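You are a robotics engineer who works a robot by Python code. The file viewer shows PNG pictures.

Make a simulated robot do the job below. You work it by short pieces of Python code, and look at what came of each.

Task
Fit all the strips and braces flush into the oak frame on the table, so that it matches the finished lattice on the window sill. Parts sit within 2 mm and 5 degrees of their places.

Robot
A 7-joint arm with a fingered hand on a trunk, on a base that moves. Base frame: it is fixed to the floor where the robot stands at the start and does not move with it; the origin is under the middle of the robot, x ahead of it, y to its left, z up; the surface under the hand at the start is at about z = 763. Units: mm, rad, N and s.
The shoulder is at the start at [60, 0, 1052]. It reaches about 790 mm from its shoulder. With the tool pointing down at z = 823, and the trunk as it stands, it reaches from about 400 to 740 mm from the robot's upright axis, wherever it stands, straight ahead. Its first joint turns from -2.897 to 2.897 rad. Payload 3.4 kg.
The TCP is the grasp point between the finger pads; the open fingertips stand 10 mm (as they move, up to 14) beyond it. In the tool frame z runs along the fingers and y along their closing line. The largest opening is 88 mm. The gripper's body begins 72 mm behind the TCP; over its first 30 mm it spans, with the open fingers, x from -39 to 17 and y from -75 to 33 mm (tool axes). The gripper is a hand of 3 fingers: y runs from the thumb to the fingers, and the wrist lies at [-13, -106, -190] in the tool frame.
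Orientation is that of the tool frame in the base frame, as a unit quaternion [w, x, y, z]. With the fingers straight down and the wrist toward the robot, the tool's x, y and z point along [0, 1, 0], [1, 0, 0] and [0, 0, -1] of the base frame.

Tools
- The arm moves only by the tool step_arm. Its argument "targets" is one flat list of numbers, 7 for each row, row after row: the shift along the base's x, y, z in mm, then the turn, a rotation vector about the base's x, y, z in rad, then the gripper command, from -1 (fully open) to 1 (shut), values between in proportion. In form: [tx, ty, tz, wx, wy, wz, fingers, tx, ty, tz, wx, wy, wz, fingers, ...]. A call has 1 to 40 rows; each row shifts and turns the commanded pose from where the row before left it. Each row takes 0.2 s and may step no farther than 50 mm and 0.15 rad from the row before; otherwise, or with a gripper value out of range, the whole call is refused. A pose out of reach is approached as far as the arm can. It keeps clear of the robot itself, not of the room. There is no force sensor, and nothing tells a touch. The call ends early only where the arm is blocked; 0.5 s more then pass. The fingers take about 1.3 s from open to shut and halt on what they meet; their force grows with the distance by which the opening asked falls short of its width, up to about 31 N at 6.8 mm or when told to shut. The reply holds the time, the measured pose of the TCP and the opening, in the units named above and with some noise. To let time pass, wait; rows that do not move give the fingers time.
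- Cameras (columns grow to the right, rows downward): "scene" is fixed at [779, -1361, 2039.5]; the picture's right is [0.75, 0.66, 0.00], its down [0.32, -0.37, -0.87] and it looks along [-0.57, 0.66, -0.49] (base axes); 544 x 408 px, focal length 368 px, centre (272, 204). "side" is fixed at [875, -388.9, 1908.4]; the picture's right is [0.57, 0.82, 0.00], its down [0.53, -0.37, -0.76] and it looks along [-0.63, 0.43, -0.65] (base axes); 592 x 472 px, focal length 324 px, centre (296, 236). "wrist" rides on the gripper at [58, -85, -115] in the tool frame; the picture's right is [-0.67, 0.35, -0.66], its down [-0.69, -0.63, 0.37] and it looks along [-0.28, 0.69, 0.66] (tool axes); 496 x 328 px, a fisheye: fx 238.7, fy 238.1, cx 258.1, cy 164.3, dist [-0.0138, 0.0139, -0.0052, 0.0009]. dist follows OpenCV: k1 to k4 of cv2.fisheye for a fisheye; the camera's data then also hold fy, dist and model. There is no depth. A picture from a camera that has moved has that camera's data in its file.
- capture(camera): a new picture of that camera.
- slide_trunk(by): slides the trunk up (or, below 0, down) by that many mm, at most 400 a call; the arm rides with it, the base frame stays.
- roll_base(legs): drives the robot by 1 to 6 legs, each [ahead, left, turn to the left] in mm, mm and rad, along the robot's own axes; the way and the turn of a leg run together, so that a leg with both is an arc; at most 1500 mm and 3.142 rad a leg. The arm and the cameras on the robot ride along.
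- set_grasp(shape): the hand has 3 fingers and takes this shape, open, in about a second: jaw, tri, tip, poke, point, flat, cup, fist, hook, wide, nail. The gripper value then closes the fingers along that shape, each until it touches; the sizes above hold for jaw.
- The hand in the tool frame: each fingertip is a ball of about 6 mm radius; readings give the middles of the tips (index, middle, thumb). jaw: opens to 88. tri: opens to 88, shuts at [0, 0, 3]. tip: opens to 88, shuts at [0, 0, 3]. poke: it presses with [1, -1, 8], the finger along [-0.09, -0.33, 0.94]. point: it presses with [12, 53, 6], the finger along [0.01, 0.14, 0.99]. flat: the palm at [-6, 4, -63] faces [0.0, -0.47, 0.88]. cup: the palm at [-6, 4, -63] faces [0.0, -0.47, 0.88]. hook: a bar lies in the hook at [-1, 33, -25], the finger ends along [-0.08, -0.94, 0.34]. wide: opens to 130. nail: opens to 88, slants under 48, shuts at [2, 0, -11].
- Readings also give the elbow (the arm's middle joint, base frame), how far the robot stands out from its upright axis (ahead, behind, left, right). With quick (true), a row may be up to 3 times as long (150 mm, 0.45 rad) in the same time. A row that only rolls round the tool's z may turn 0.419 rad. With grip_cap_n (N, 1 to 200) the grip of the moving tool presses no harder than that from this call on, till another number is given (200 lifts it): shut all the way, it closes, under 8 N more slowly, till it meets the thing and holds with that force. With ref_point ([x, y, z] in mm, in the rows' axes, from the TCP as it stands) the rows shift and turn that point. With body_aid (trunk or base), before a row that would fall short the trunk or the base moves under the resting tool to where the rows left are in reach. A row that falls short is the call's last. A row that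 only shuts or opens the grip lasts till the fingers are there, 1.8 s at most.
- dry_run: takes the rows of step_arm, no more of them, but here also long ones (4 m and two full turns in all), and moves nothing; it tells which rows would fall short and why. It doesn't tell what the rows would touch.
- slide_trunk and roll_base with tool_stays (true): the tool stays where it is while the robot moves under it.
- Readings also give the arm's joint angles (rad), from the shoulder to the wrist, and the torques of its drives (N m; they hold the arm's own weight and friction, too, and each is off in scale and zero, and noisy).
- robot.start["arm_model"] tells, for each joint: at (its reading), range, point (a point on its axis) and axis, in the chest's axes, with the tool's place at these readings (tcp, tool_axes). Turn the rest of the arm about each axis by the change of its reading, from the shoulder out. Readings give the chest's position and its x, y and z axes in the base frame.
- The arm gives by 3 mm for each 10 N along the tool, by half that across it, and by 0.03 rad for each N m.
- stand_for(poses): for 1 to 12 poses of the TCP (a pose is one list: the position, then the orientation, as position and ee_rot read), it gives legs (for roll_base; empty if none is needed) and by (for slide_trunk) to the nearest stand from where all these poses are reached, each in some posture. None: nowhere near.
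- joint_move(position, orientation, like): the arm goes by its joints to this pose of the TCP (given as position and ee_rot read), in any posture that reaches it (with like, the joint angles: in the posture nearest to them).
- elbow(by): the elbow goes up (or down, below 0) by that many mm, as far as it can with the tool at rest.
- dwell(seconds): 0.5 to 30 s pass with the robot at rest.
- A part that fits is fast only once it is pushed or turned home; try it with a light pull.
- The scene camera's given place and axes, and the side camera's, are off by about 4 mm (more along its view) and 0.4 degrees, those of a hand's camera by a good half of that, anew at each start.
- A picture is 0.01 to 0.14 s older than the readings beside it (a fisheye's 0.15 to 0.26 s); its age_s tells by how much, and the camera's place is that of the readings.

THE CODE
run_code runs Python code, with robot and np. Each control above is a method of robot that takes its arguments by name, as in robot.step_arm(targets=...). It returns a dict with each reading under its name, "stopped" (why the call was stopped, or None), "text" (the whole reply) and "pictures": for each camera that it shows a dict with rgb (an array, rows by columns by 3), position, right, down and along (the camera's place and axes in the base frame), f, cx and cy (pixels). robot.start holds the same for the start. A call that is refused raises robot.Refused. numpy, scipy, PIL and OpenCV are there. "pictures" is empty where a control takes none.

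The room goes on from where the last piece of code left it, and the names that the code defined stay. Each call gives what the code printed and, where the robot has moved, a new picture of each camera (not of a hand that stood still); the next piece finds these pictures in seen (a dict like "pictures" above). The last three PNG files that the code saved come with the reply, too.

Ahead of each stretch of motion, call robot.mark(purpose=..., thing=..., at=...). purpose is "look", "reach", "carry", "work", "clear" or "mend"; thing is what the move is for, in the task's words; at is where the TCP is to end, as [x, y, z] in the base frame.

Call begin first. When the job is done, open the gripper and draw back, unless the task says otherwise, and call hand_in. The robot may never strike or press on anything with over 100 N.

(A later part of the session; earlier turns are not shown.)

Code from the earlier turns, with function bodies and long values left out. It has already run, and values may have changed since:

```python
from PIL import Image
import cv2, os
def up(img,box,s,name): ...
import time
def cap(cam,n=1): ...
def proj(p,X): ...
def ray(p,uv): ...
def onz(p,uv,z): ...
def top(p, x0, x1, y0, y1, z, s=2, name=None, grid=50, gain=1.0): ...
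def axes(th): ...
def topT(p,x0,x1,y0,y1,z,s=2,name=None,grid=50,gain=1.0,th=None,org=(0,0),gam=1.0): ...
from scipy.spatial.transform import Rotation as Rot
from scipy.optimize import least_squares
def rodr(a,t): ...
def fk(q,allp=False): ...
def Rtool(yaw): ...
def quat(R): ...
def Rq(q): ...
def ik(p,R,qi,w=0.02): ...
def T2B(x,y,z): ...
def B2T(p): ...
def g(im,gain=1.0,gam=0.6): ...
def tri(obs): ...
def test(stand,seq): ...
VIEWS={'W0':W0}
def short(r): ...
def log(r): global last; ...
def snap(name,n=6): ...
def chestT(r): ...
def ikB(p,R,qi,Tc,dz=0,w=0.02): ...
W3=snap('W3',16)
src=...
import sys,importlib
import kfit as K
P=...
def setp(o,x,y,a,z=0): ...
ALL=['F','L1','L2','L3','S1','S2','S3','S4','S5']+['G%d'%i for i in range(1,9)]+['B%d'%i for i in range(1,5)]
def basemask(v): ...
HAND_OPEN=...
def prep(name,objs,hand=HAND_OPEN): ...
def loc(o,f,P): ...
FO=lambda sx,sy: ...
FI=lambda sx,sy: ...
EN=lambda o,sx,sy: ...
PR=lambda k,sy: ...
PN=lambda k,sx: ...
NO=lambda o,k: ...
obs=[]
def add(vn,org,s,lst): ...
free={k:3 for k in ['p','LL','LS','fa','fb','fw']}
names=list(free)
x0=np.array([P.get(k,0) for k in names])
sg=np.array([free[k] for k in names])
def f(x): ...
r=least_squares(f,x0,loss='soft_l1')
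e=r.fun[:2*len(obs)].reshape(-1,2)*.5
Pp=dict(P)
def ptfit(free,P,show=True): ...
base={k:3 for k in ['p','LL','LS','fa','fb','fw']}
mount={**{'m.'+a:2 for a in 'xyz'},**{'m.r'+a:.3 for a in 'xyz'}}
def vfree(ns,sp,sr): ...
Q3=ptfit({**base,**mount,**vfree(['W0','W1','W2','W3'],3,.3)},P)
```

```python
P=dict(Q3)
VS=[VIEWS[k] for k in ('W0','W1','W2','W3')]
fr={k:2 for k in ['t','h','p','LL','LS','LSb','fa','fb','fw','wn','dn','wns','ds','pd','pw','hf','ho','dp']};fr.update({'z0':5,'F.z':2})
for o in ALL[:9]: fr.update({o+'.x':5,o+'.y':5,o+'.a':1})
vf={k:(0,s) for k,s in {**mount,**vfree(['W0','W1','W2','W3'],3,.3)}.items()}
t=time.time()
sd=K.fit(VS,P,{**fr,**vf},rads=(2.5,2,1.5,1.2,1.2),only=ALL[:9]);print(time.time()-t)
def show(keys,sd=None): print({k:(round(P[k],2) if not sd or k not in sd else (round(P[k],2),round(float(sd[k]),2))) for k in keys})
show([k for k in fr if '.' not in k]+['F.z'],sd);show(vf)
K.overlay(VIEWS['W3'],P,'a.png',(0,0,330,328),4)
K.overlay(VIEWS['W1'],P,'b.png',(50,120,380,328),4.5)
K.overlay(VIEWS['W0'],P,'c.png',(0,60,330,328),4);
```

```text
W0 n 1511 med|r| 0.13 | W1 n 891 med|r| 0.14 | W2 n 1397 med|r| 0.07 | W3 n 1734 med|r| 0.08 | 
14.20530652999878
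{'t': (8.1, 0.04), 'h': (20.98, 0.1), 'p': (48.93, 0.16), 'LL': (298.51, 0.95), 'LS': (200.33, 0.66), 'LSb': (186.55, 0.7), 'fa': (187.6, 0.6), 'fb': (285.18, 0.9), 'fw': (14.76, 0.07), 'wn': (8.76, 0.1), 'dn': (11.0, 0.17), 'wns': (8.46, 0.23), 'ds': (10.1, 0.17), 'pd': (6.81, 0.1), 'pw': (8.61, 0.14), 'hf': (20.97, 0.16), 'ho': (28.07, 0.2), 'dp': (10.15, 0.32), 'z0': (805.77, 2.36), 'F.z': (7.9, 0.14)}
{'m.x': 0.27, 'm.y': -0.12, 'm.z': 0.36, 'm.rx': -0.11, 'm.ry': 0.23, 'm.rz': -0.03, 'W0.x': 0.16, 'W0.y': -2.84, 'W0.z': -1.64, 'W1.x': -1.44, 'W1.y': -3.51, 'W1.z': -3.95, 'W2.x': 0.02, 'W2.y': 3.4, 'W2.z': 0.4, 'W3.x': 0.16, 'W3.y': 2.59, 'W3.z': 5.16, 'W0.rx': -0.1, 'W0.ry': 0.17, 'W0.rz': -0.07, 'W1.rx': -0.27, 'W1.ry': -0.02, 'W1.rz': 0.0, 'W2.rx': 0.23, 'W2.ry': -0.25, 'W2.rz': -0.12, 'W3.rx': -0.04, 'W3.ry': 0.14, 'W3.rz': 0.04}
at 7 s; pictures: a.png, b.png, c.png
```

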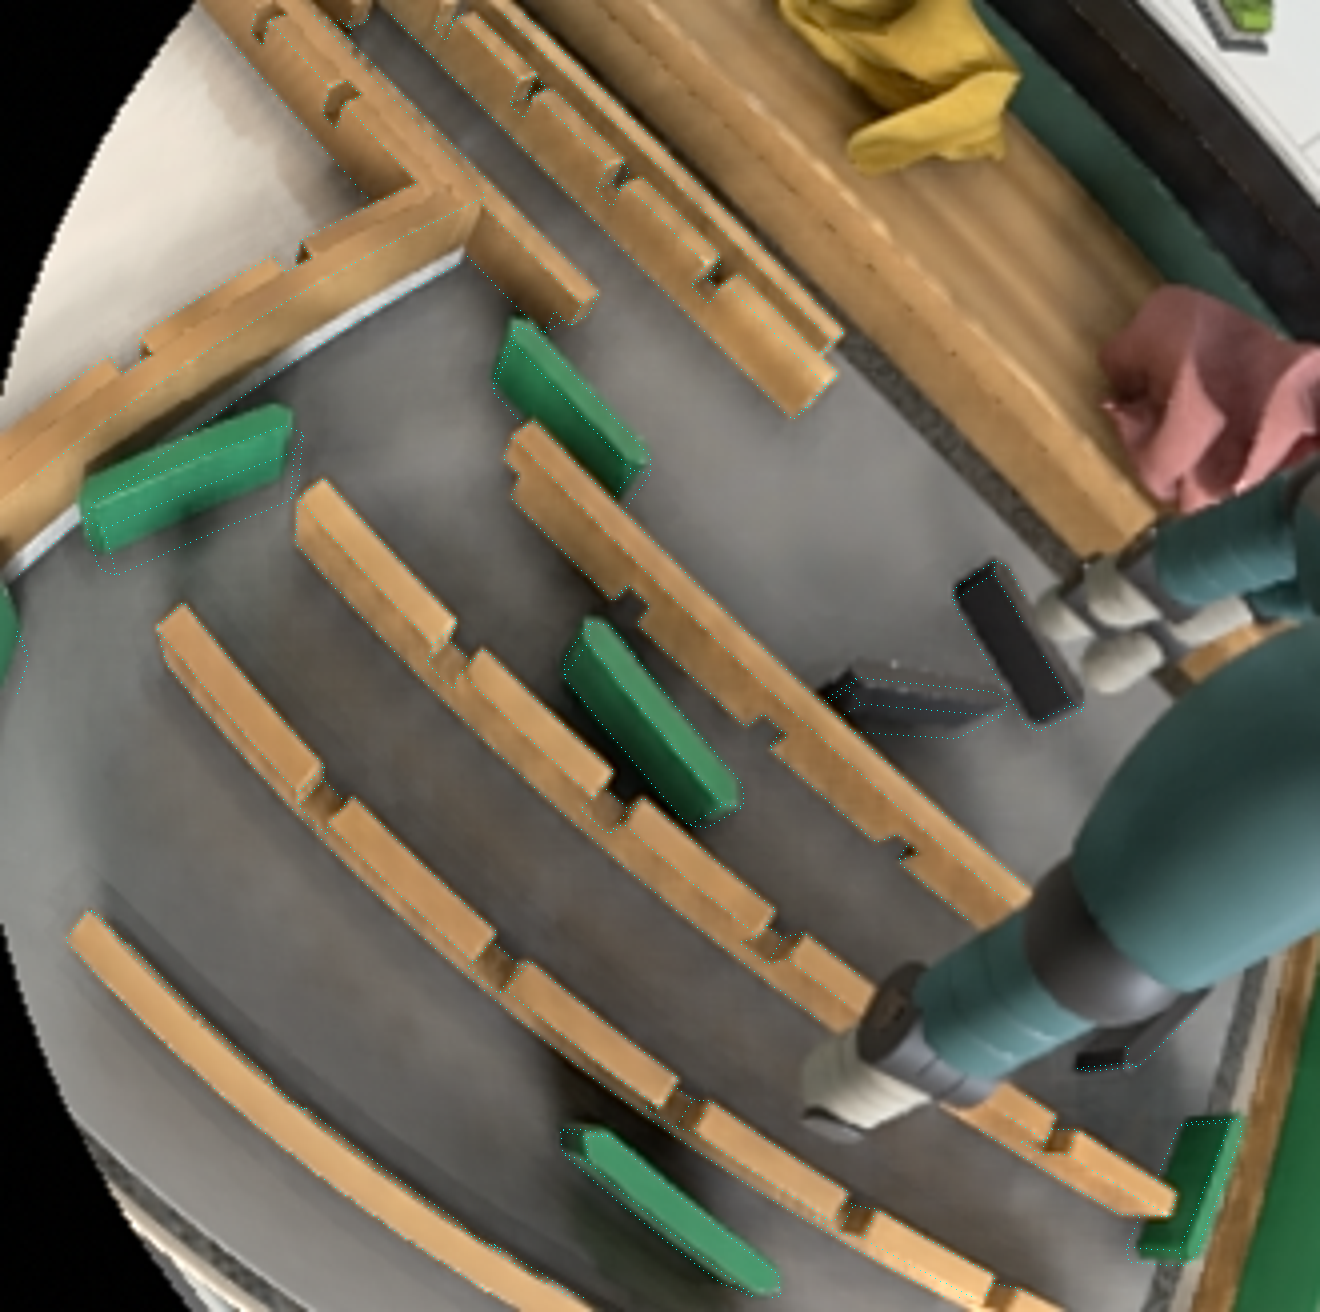

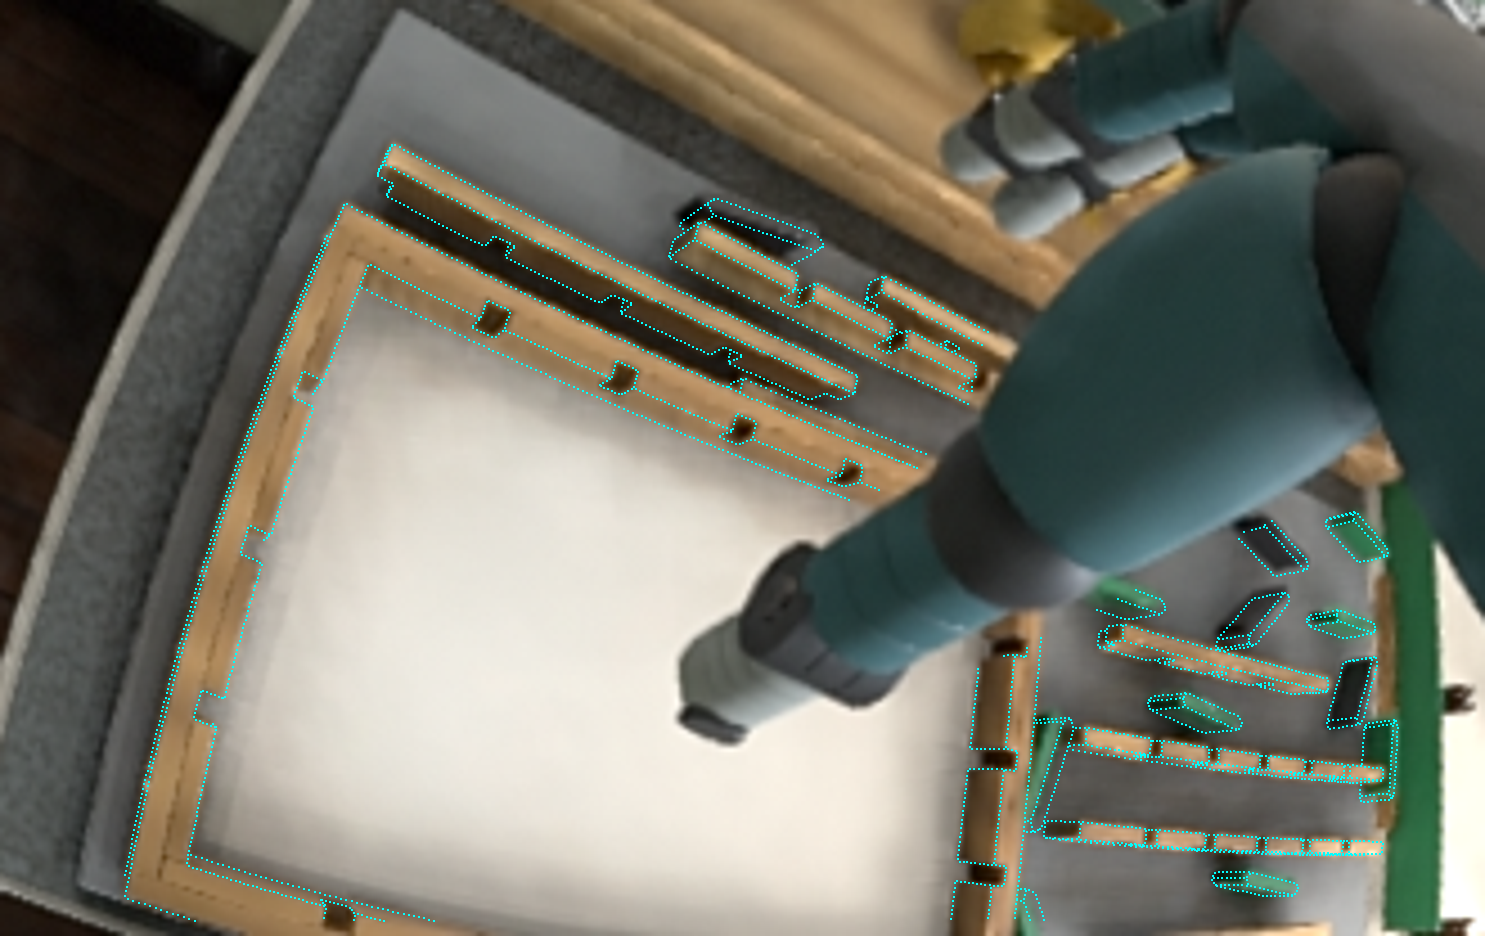

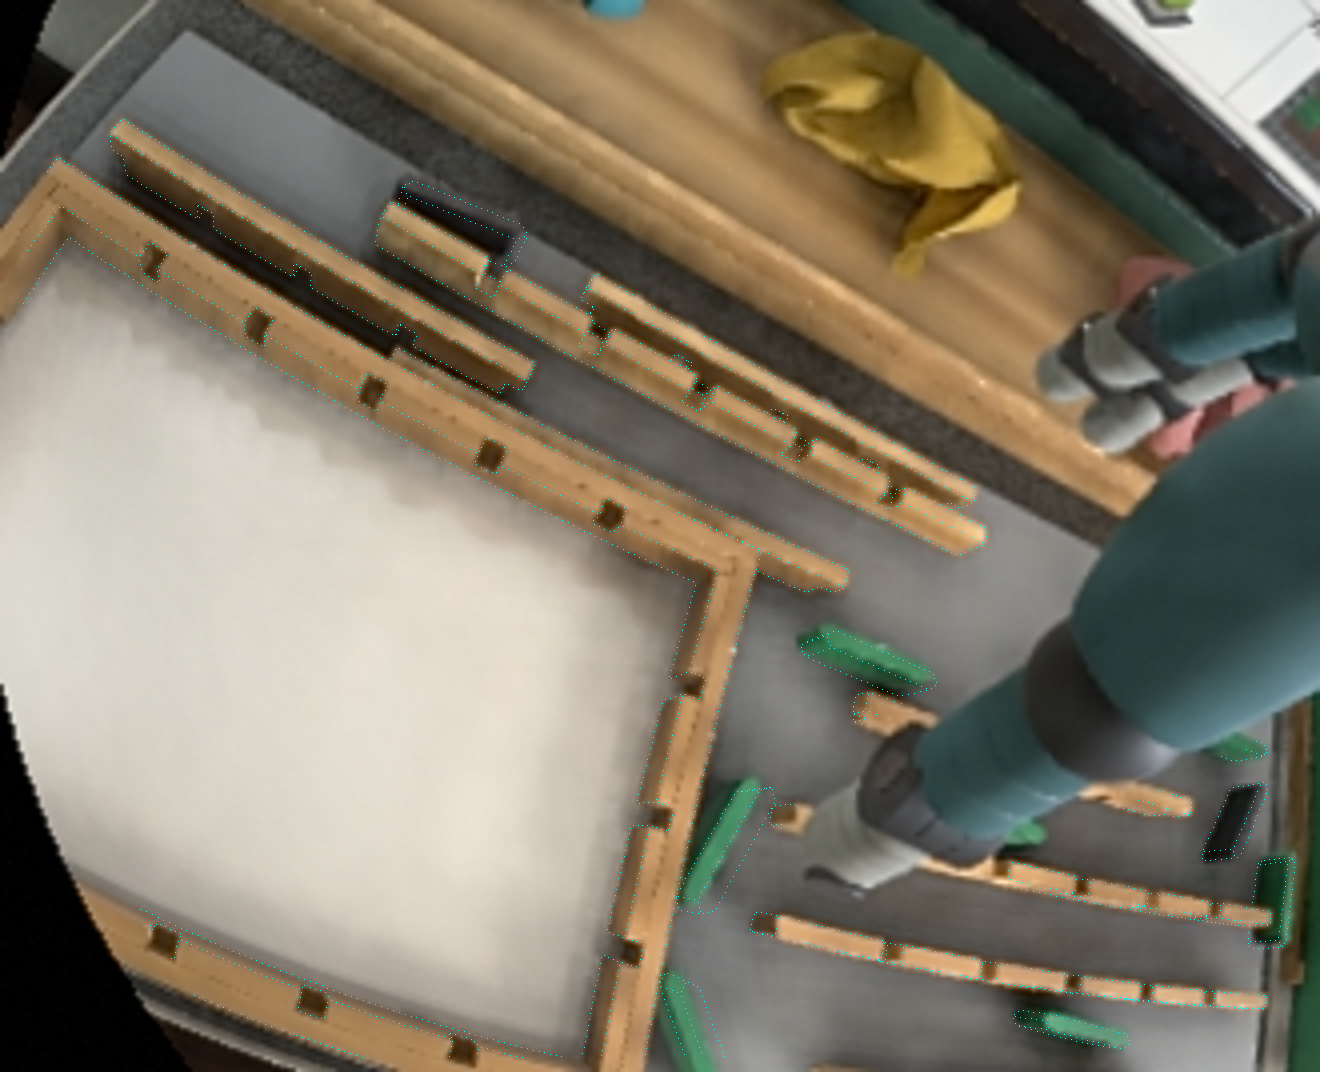

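```python
BR=ALL[9:]
P.update({'G2.y':249,'G1.y':243,'G1.x':362,'B3.x':547,'B3.y':79,'hb':20.5,'tb':8})
frb={}
for o in BR: frb.update({o+'.x':5,o+'.y':5,o+'.a':4})
K.fit(VS,P,frb,rads=(4,3,2.5,2),only=BR)
fr={k:10 for k in ['t','h','p','LL','LS','LSb','fa','fb','fw','wn','dn','wns','ds','pd','pw','hf','ho','dp','LB','tb','hb','cb']};fr.update({'z0':20,'F.z':5})
for o in ALL: fr.update({o+'.x':50,o+'.y':50,o+'.a':5})
lens={'df':(0,.02),'k1':(0,.01),'dcx':(0,2),'dcy':(0,2),'bias':(0,.3)}
sd=K.fit(VS,P,{**fr,**vf,**lens},rads=(1.5,1.2,1.2,1.2))
show([k for k in fr if '.' not in k]+['F.z'],sd);show(vf);print({k:(round(P[k],4),round(sd[k],4)) for k in lens})
for o in ALL: print(o,np.round([P[o+'.x'],P[o+'.y'],P[o+'.a']],1),end='; ')
K.overlay(VIEWS['W3'],P,'a.png',(0,0,330,328),4.1);
```

```text
W0 n 203 med|r| 0.26 | W1 n 148 med|r| 0.22 | W2 n 444 med|r| 0.16 | W3 n 495 med|r| 0.18 | 
W0 n 1720 med|r| 0.12 | W1 n 1006 med|r| 0.14 | W2 n 1812 med|r| 0.07 | W3 n 2214 med|r| 0.08 | 
{'t': (7.96, 0.07), 'h': (21.18, 0.16), 'p': (49.63, 0.35), 'LL': (302.65, 2.12), 'LS': (202.96, 1.44), 'LSb': (189.26, 1.4), 'fa': (190.43, 1.33), 'fb': (289.61, 2.01), 'fw': (14.71, 0.12), 'wn': (9.07, 0.12), 'dn': (11.21, 0.18), 'wns': (8.81, 0.25), 'ds': (10.16, 0.19), 'pd': (6.99, 0.11), 'pw': (8.93, 0.16), 'hf': (21.78, 0.22), 'ho': (28.83, 0.27), 'dp': (10.85, 0.35), 'LB': (57.29, 0.43), 'tb': (7.46, 0.08), 'hb': (21.74, 0.18), 'cb': (3.73, 0.14), 'z0': (801.3, 3.21), 'F.z': (8.12, 0.13)}
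{'m.x': 0.07, 'm.y': -0.01, 'm.z': 0.01, 'm.rx': -0.07, 'm.ry': 0.27, 'm.rz': -0.08, 'W0.x': 0.52, 'W0.y': -1.59, 'W0.z': -1.01, 'W1.x': -1.46, 'W1.y': 0.86, 'W1.z': -3.36, 'W2.x': 0.32, 'W2.y': 0.8, 'W2.z': 0.9, 'W3.x': 0.45, 'W3.y': 0.08, 'W3.z': 3.57, 'W0.rx': -0.11, 'W0.ry': 0.19, 'W0.rz': -0.06, 'W1.rx': -0.28, 'W1.ry': -0.0, 'W1.rz': -0.0, 'W2.rx': 0.23, 'W2.ry': -0.25, 'W2.rz': -0.09, 'W3.rx': -0.07, 'W3.ry': 0.07, 'W3.rz': 0.07}
{'df': (0.0022, np.float64(0.0015)), 'k1': (-0.0013, np.float64(0.0007)), 'dcx': (0.1552, np.float64(0.5149)), 'dcy': (0.0963, np.float64(0.5422)), 'bias': (-0.0954, np.float64(0.0114))}
F [441.6 426.7   0.7]; L1 [415.9  71.3  -0.4]; L2 [463.3  73.    0.7]; L3 [612.  310.9   0.7]; S1 [360.6  90.1   0.7]; S2 [516.9 101.9   0.6]; S3 [560.3 326.7   1.6]; S4 [578.8 479.4   0.9]; S5 [631.1 271.5   0.4]; G1 [366.7 245.3 -58.7]; G2 [442.8 251.8  73.7]; G3 [536.7 203.7  -0.4]; G4 [486.1 127.9  -8.1]; G5 [393.9  59.   -7.5]; G6 [479.6 -95.4  86.7]; G7 [566.4 -39.   -2.5]; G8 [634.5 -67.4 -18. ]; B1 [624.1 430.4  10.6]; B2 [601.2  53.8 -18.1]; B3 [553.1  73.9  38.4]; B4 [520.5 -51.5  63.3];
at 7 s; pictures: a.png
```

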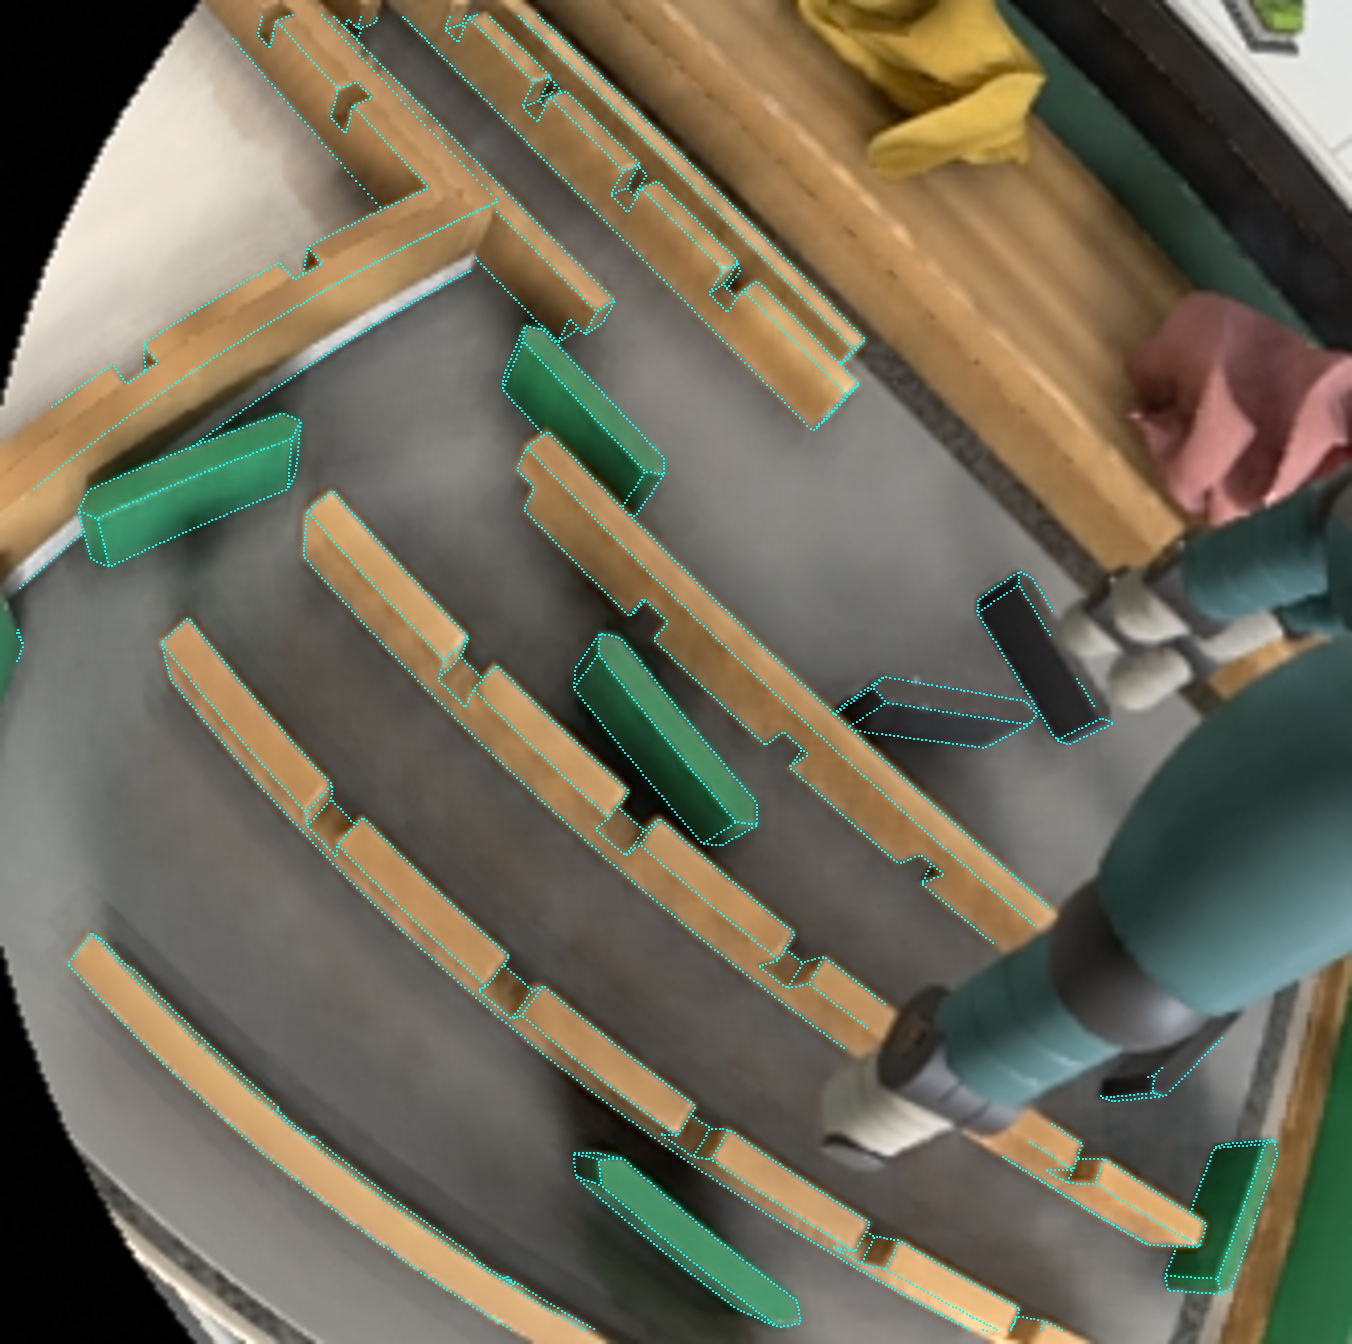

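```python
for k in ('df','k1','dcx','dcy'): P[k]=0.
RT=K.RT
def RtT(a,rx=0,ry=0):
    # tool orientation in table axes: yaw a (deg) of the closing line, then small tilts about table x,y
    return K.rv(np.radians([rx,ry,0]))@Rtool(np.radians(a))
def gcmd(w): return float(np.clip(1-w/44.0,-1,1))
CMD=dict(p=np.array([461.6,80.3,886.0]),R=RtT(0),g=-1.0)
def plan(wps,vmax=40,wmax=0.13,round_r=25,ease=True,gspan=None,vend=None):
    # wps: list of (p,R or None,g or None) in table axes; rounded corners, eased speed
    ps=[CMD['p']];Rs=[CMD['R']];gs=[CMD['g']]
    for w in wps:
        ps.append(np.array(w[0],float));Rs.append(w[1] if len(w)>1 and w[1] is not None else Rs[-1]);gs.append(w[2] if len(w)>2 and w[2] is not None else gs[-1])
    D=[]
    for i in range(len(ps)-1):
        rvv=Rot.from_matrix(Rs[i+1]@Rs[i].T).as_rotvec()
        L=max(np.linalg.norm(ps[i+1]-ps[i]),np.linalg.norm(rvv)*vmax/wmax,0.5);n=max(2,int(L/0.5))
        for s in np.arange(n)/n:
            D.append(np.r_[ps[i]+(ps[i+1]-ps[i])*s,Rot.from_matrix(K.rv(rvv*s)@Rs[i]@Rs[0].T).as_rotvec(),gs[i]+(gs[i+1]-gs[i])*s])
    D.append(np.r_[ps[-1],Rot.from_matrix(Rs[-1]@Rs[0].T).as_rotvec(),gs[-1]]);D=np.array(D)
    if len(wps)>1 and round_r>0:
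        m=int(round_r/0.5);cs=np.vstack([np.zeros(7),np.cumsum(D,0)]);N=len(D);i=np.arange(N);h=np.minimum(np.minimum(i,N-1-i),m)
        D=(cs[i+h+1]-cs[i-h])/(2*h+1)[:,None]
    ds=np.maximum(np.linalg.norm(np.diff(D[:,:3],axis=0),axis=1),np.linalg.norm(np.diff(D[:,3:6],axis=0),axis=1)*vmax/wmax);S=np.r_[0,np.cumsum(ds+1e-9)]
    n=1
    while True:
        k=np.arange(n);w=np.minimum(np.minimum((k+1)/3.,(n-k)/3.5),1) if ease else np.ones(n)
        if w.sum()*vmax>=S[-1]:break
        n+=1
    st=np.cumsum(w)/w.sum()*S[-1]
    Q=np.array([np.interp(st,S,D[:,j]) for j in range(7)]).T
    return [(q[:3],K.rv(q[3:6])@Rs[0],float(q[6])) for q in Q]
def rows_of(seq):
    p,R=CMD['p'],CMD['R'];rows=[]
    for q,Rn,gv in seq:
        rows+=list(RT@(q-p))+list(RT@Rot.from_matrix(Rn@R.T).as_rotvec())+[np.clip(gv,-1,1)];p,R=q,Rn
    return [float(x) for x in rows]
def run(seq,**kw):
    r=robot.step_arm(targets=rows_of(seq),**kw)
    CMD.update(p=np.array(seq[-1][0],float),R=seq[-1][1],g=seq[-1][2]);log(r)
    p=B2T(r['position']);R=RT.T@Rq(r['ee_rot'])
    print('  read-cmd',np.round(p-CMD['p'],1),np.round(np.degrees(Rot.from_matrix(R@CMD['R'].T).as_rotvec()),2),'rows',len(seq))
    if r['stopped'] or 'short' in r['text']: print(r['text'])
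    return r
def hold(n=1,g=None): return [(CMD['p'].copy(),CMD['R'],CMD['g'] if g is None else g)]*n
seq=plan([([463.5,50,832],RtT(0.7),gcmd(20))],vmax=16)
print(len(seq))
robot.mark(purpose='reach',thing='long strip',at=[float(v) for v in T2B(463.5,50,798)])
r=run(seq);print(r['fingertips'])
W4=snap('W4',10)
up(g(W4['rgb'],1.4,0.8),(0,0,496,328),3,'a.png')
up(g(W4['rgb'],1.4,0.8),(190,130,330,270),10,'b.png')
```

```text
7
t 8.6 T [464.   51.7 830.6] rot deg [0.16 0.03 0.48] w 19.1 stopped None
  q [0.337, 0.157, 0.19, 2.046, 0.644, 0.436, -1.005] tau [0.69, -7.39, 0.78, -4.24, 0.25, -0.13, 0.04] chest [-71.7, 202.0, 922.9]
  read-cmd [ 0.5  1.7 -1.4] [ 0.16 -0.02 -0.22] rows 7
[[4.9, 10.2, 1.6], [-8.7, 14.7, 2.3], [1.2, -9.9, 0.7]]
at 9 s; pictures: scene, wrist, side, a.png, b.png
```

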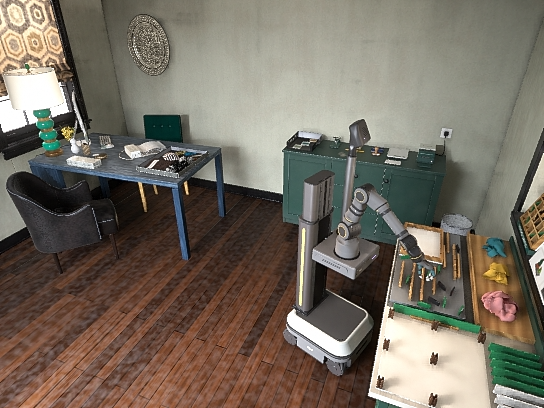

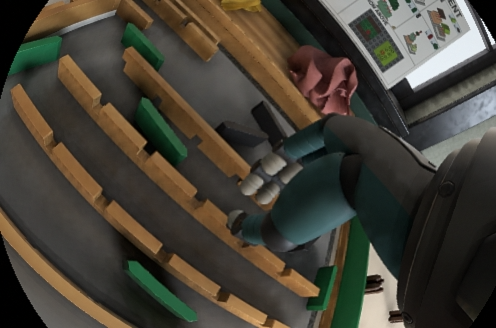

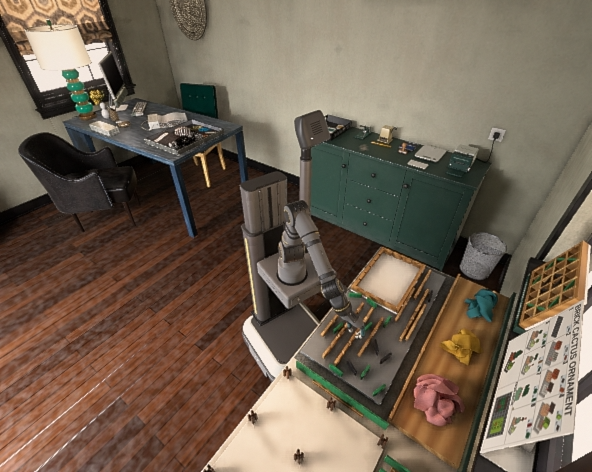

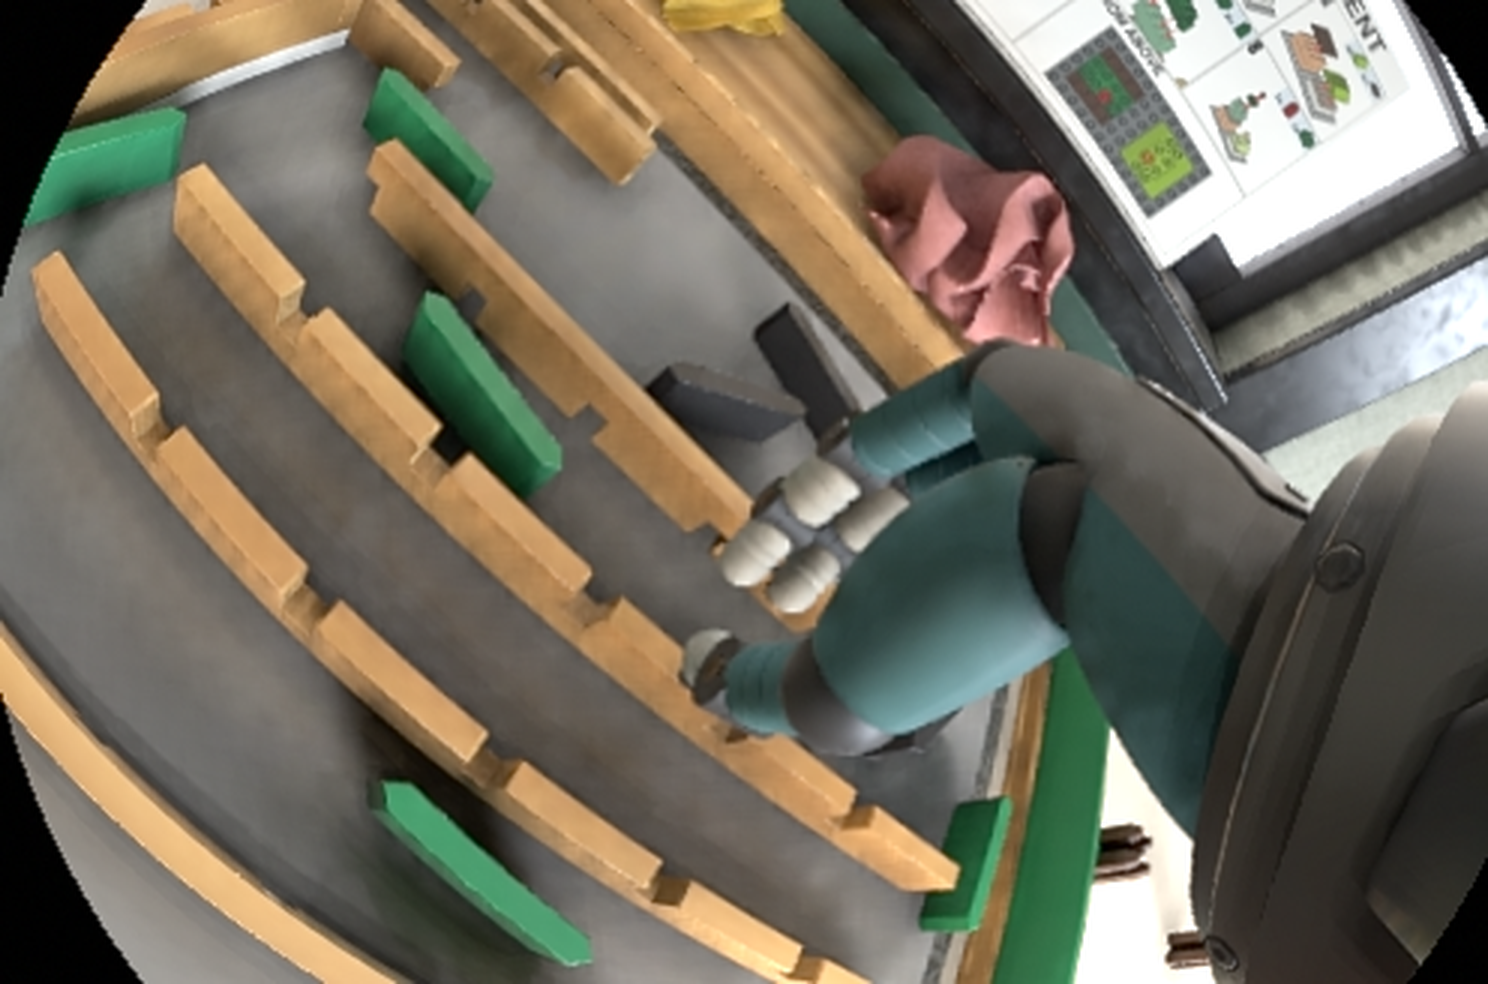

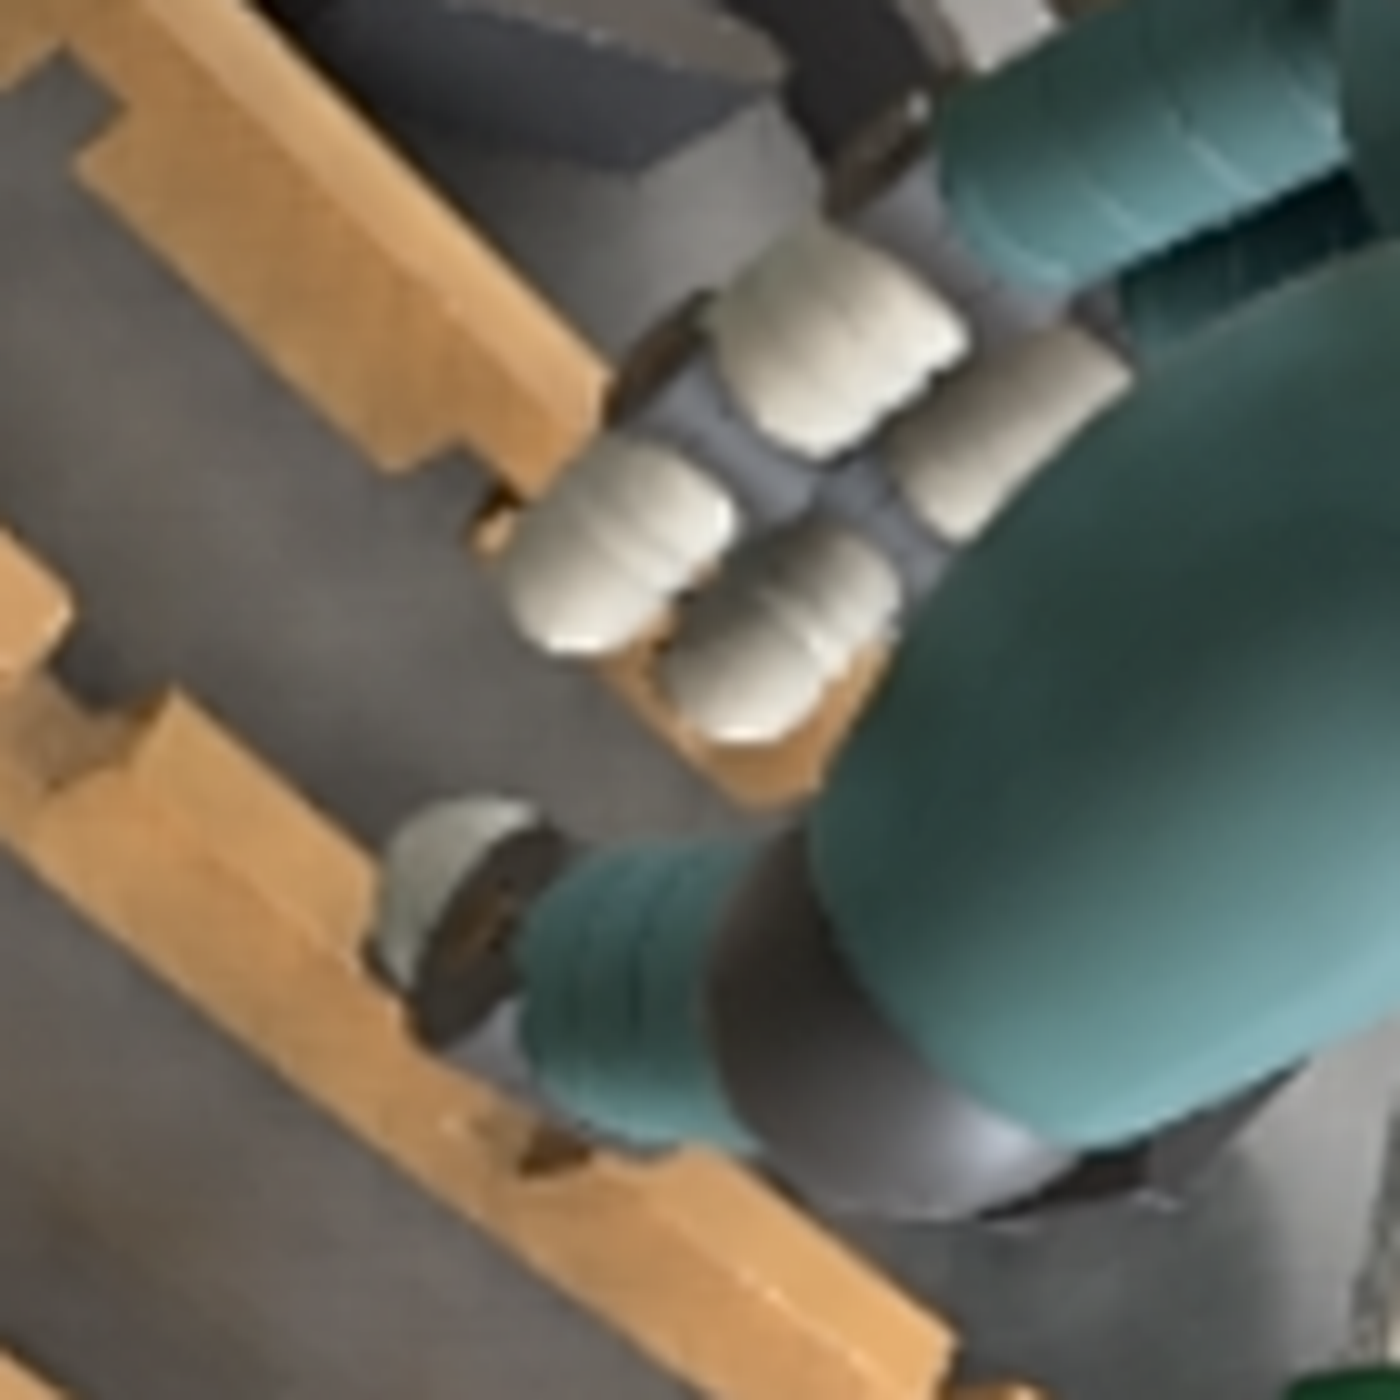

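```python
HAND20=np.array([(712,555),(750,500),(815,435),(860,405),(965,355),(1000,335),(1090,335),(1310,480),(1370,430),(1488,370),(1488,984),(1180,984),(1180,850),(1060,665),(900,745),(850,762),(780,742),(700,712),(675,680),(685,635),(715,622),(745,640),(805,630),(765,612),(755,590),(722,585)])/3
prep('W4',ALL,HAND20)
K.fit([W4],P,vfree(['W4'],4,.4),rads=(5,4,3,2,1.5))
VS=[VIEWS[k] for k in ('W0','W1','W2','W3','W4')]
vf={k:(0,s) for k,s in {**mount,**vfree(['W0','W1'],3,.3),**vfree(['W2','W3','W4'],1.5,.2)}.items()}
sd=K.fit(VS,P,{**fr,**vf,'bias':(0,.3)},rads=(1.5,1.2,1.2))
show([k for k in fr if '.' not in k]+['F.z','bias'],sd);show(vf)
for o in ALL[:3]: print(o,np.round([P[o+'.x'],P[o+'.y'],P[o+'.a']],1),end='; ')
def mountest():
    ps=[];Rs=[]
    for k,v in VIEWS.items():
        R=Rq(v['read']['ee_rot']);ps.append(R.T@(v['position']-v['read']['position']));Rs.append(R.T@np.array([v['right'],v['down'],v['along']]).T)
    return np.mean(ps,0),Rot.from_matrix(np.array(Rs)).mean().as_matrix(),np.std(ps,0)
MP,MR,s_=mountest();print(MP,s_)
def tips_px(tips):
    d=(np.array(tips)-MP)@MR;v=VIEWS['W0'];return K.pj(v,{},d,(np.eye(3),np.zeros(3))),6/np.linalg.norm(d,axis=1)*238.7
def drawtips(v,tips,name,box=(190,130,330,300),s=7):
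    im=np.array(Image.fromarray(g(v['rgb'],1.4,.8).astype(np.uint8)).crop(box).resize(((box[2]-box[0])*s,(box[3]-box[1])*s),Image.BICUBIC))
    for u,rr in zip(*tips_px(tips)): cv2.circle(im,(int((u[0]+.5-box[0])*s),int((u[1]+.5-box[1])*s)),int(rr*s),(255,0,255),1)
    Image.fromarray(im).save(name)
drawtips(W4,r['fingertips'],'a.png');drawtips(W3,W3['read']['fingertips'],'b.png')
```

```text
W4 n 2327 med|r| 0.11 | 
W0 n 1725 med|r| 0.13 | W1 n 1008 med|r| 0.14 | W2 n 1818 med|r| 0.08 | W3 n 2205 med|r| 0.08 | W4 n 2315 med|r| 0.09 | 
{'t': (7.9, 0.05), 'h': (21.32, 0.12), 'p': (49.7, 0.25), 'LL': (302.99, 1.53), 'LS': (203.34, 1.04), 'LSb': (189.76, 1.02), 'fa': (190.68, 0.97), 'fb': (289.92, 1.46), 'fw': (14.69, 0.09), 'wn': (9.21, 0.08), 'dn': (11.19, 0.11), 'wns': (8.76, 0.16), 'ds': (10.33, 0.13), 'pd': (7.02, 0.11), 'pw': (8.94, 0.15), 'hf': (21.92, 0.19), 'ho': (28.94, 0.2), 'dp': (10.97, 0.34), 'LB': (57.43, 0.31), 'tb': (7.46, 0.05), 'hb': (21.77, 0.13), 'cb': (3.8, 0.09), 'z0': (800.3, 2.45), 'F.z': (8.07, 0.11), 'bias': (-0.11, 0.01)}
{'m.x': 0.13, 'm.y': 0.08, 'm.z': 0.07, 'm.rx': -0.09, 'm.ry': 0.2, 'm.rz': -0.05, 'W0.x': 0.44, 'W0.y': -1.34, 'W0.z': -1.88, 'W1.x': -1.53, 'W1.y': 1.21, 'W1.z': -4.24, 'W0.rx': -0.13, 'W0.ry': 0.18, 'W0.rz': -0.06, 'W1.rx': -0.29, 'W1.ry': -0.03, 'W1.rz': 0.01, 'W2.x': 0.1, 'W2.y': 0.81, 'W2.z': 0.21, 'W3.x': -0.01, 'W3.y': 0.15, 'W3.z': 2.71, 'W4.x': 0.2, 'W4.y': -0.94, 'W4.z': -1.38, 'W2.rx': 0.21, 'W2.ry': -0.24, 'W2.rz': -0.1, 'W3.rx': -0.08, 'W3.ry': 0.08, 'W3.rz': 0.06, 'W4.rx': -0.02, 'W4.ry': 0.12, 'W4.rz': 0.01}
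F [441.1 427.1   0.7]; L1 [415.   71.3  -0.5]; L2 [462.5  73.    0.7]; [  58.972  -85.294 -113.505] [0.541 0.807 0.714]
at 9 s; pictures: a.png, b.png
```

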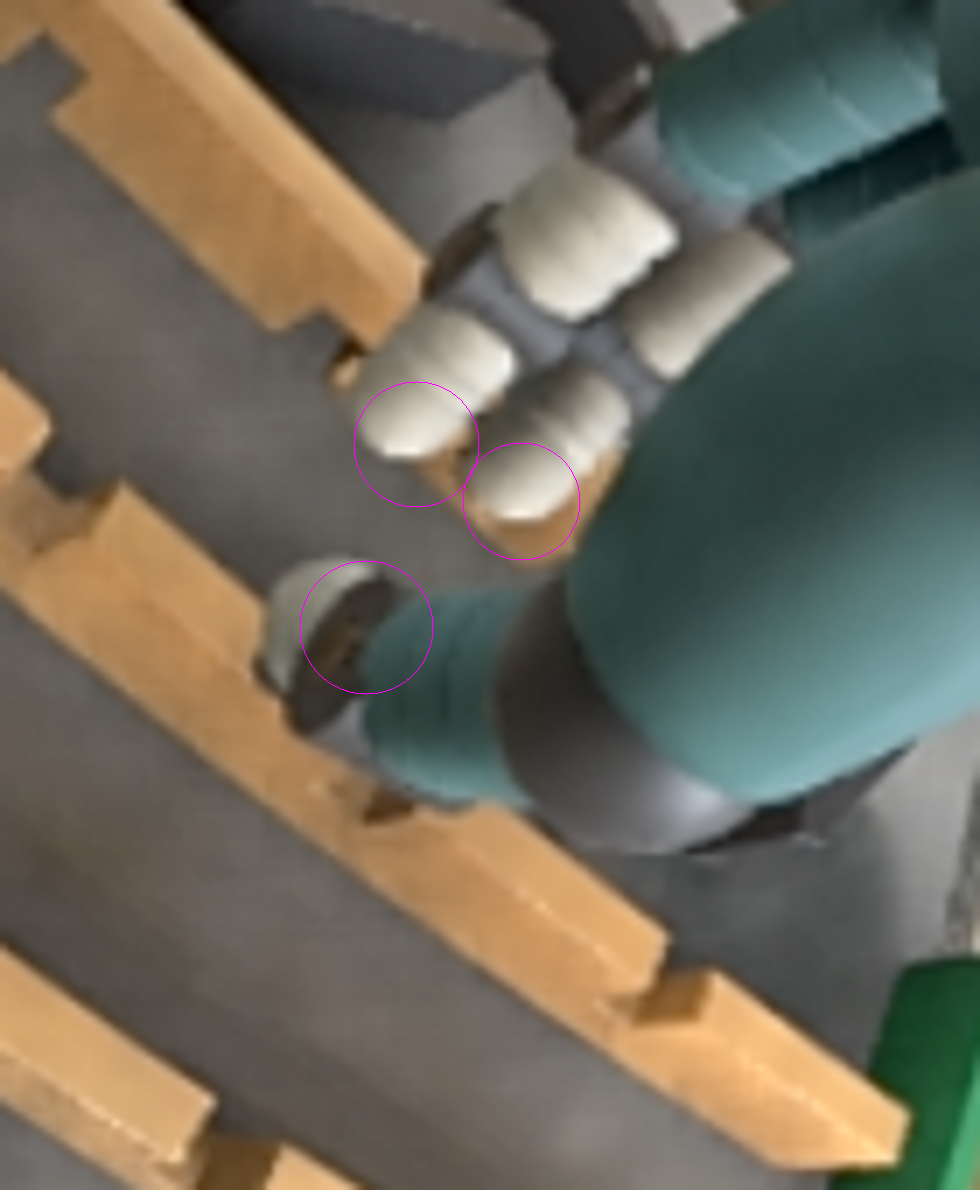

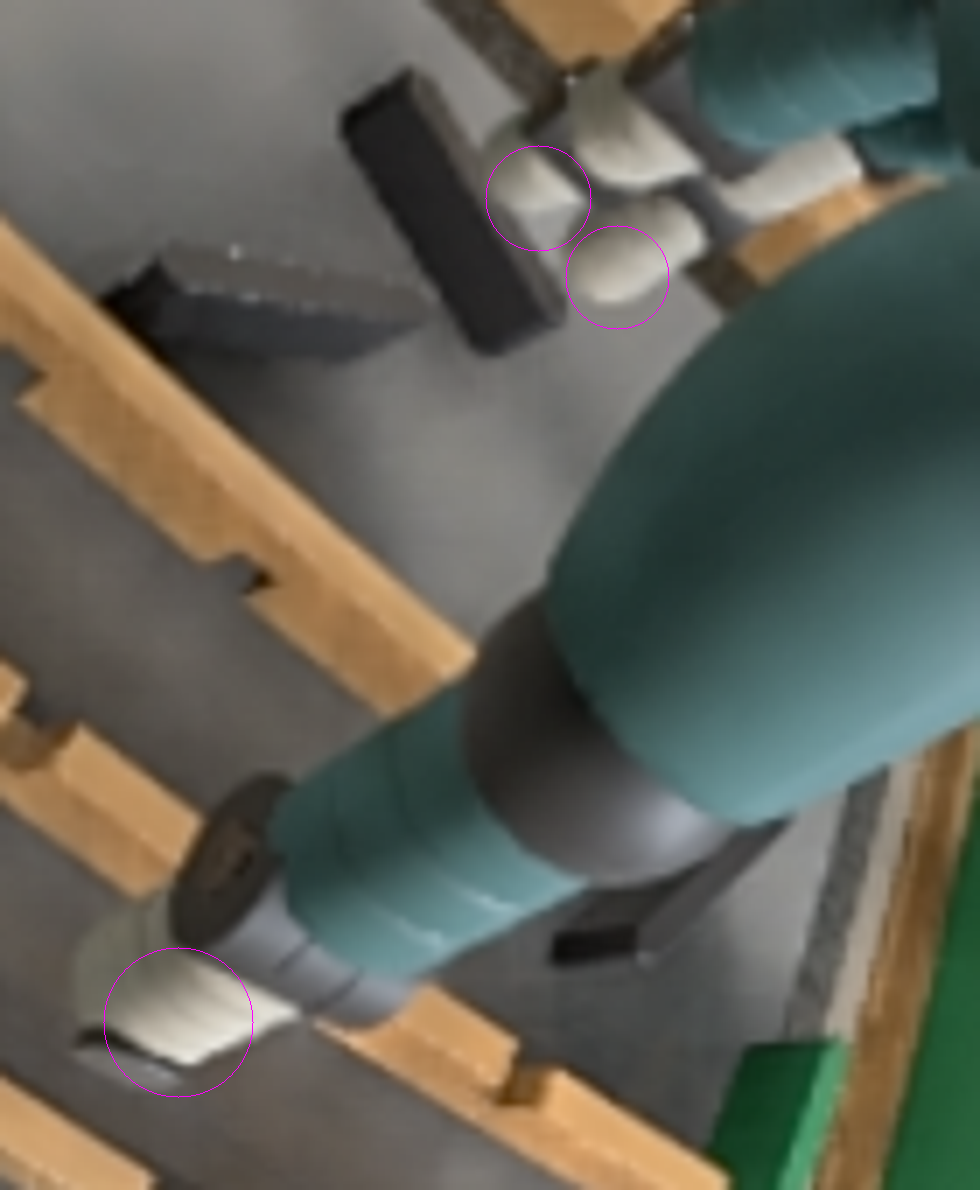

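```python
r=log(robot.dwell(seconds=0.5));print(r['fingertips'])
W5=snap('W5',10)
print(W5['position']-W4['position'],np.degrees(W5['along']-W4['along']))
prep('W5',ALL,HAND20)
K.fit([W5],P,vfree(['W5'],4,.4),rads=(3,2,1.5));show(vfree(['W4','W5'],1,1))
drawtips(W5,r['fingertips'],'a.png')
```

```text
t 9.1 T [464.2  51.1 830.5] rot deg [0.   0.   0.48] w 19.6 stopped None
  q [0.337, 0.159, 0.19, 2.044, 0.644, 0.436, -1.005] tau [0.7, -6.88, 0.77, -4.57, 0.25, -0.12, 0.1] chest [-71.7, 202.0, 922.9]
[[5.2, 16.0, 2.9], [-9.0, 15.7, 3.6], [0.0, -16.0, 1.6]]
[ 0.4 -0.4 -0.1] [0. 0. 0.]
W5 n 2328 med|r| 0.09 | 
{'W4.x': 0.2, 'W4.y': -0.94, 'W4.z': -1.38, 'W5.x': -0.1, 'W5.y': -0.48, 'W5.z': -1.75, 'W4.rx': -0.02, 'W4.ry': 0.12, 'W4.rz': 0.01, 'W5.rx': -0.05, 'W5.ry': 0.11, 'W5.rz': 0.01}
at 9 s; pictures: scene, wrist, side, a.png
```

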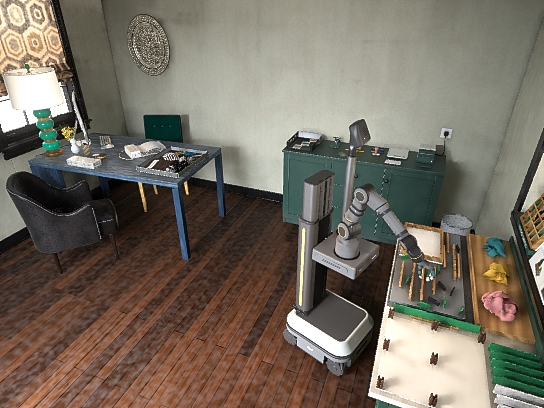

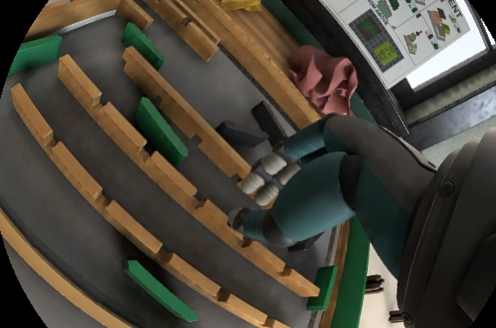

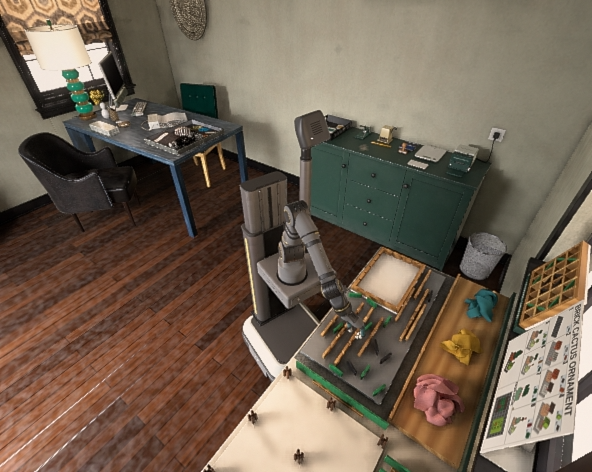

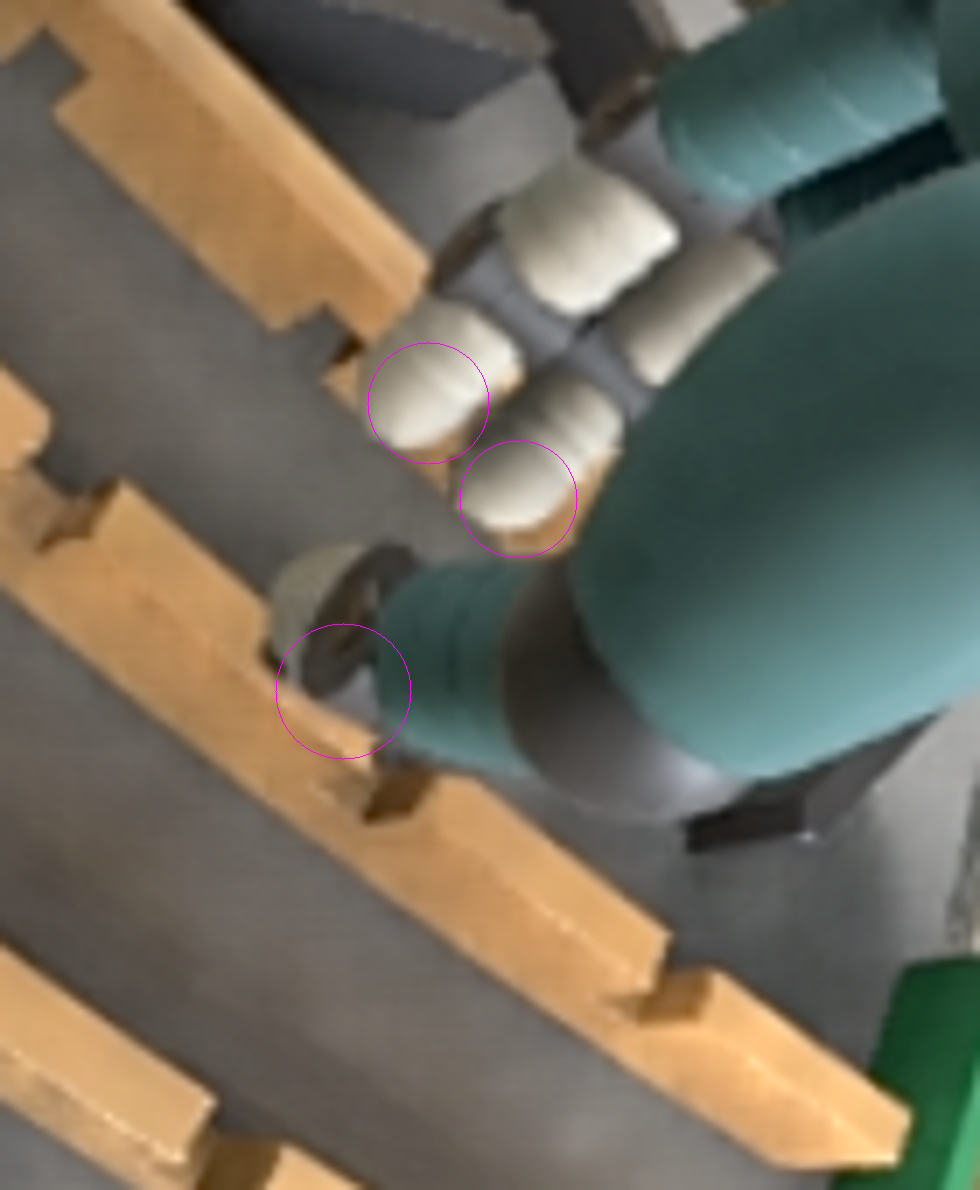

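```python
Wt=cap('wrist',4);drawtips(Wt,r['fingertips'],'a.png',s=5)
r=log(robot.dwell(seconds=0.6));print(r['fingertips'])
W6=snap('W6',10);prep('W6',ALL,HAND20)
print(W6['position']-W5['position'],np.degrees(W6['along']-W5['along']))
K.fit([W6],P,vfree(['W6'],4,.4),rads=(3,2,1.5));show(vfree(['W6'],1,1))
drawtips(W6,r['fingertips'],'b.png',s=5)
```

```text
t 9.7 T [464.2  51.1 830.5] rot deg [0.   0.   0.48] w 20.2 stopped None
  q [0.337, 0.159, 0.19, 2.044, 0.644, 0.436, -1.005] tau [0.83, -7.0, 0.83, -4.32, 0.23, -0.13, 0.04] chest [-71.7, 202.0, 922.9]
[[5.2, 16.0, 2.9], [-9.0, 15.7, 3.6], [-0.2, -16.6, 1.9]]
[0.  0.1 0. ] [0. 0. 0.]
W6 n 2317 med|r| 0.09 | 
{'W6.x': 0.01, 'W6.y': -0.92, 'W6.z': -1.81, 'W6.rx': -0.03, 'W6.ry': 0.12, 'W6.rz': 0.02}
at 10 s; pictures: scene, wrist, side, a.png, b.png
```

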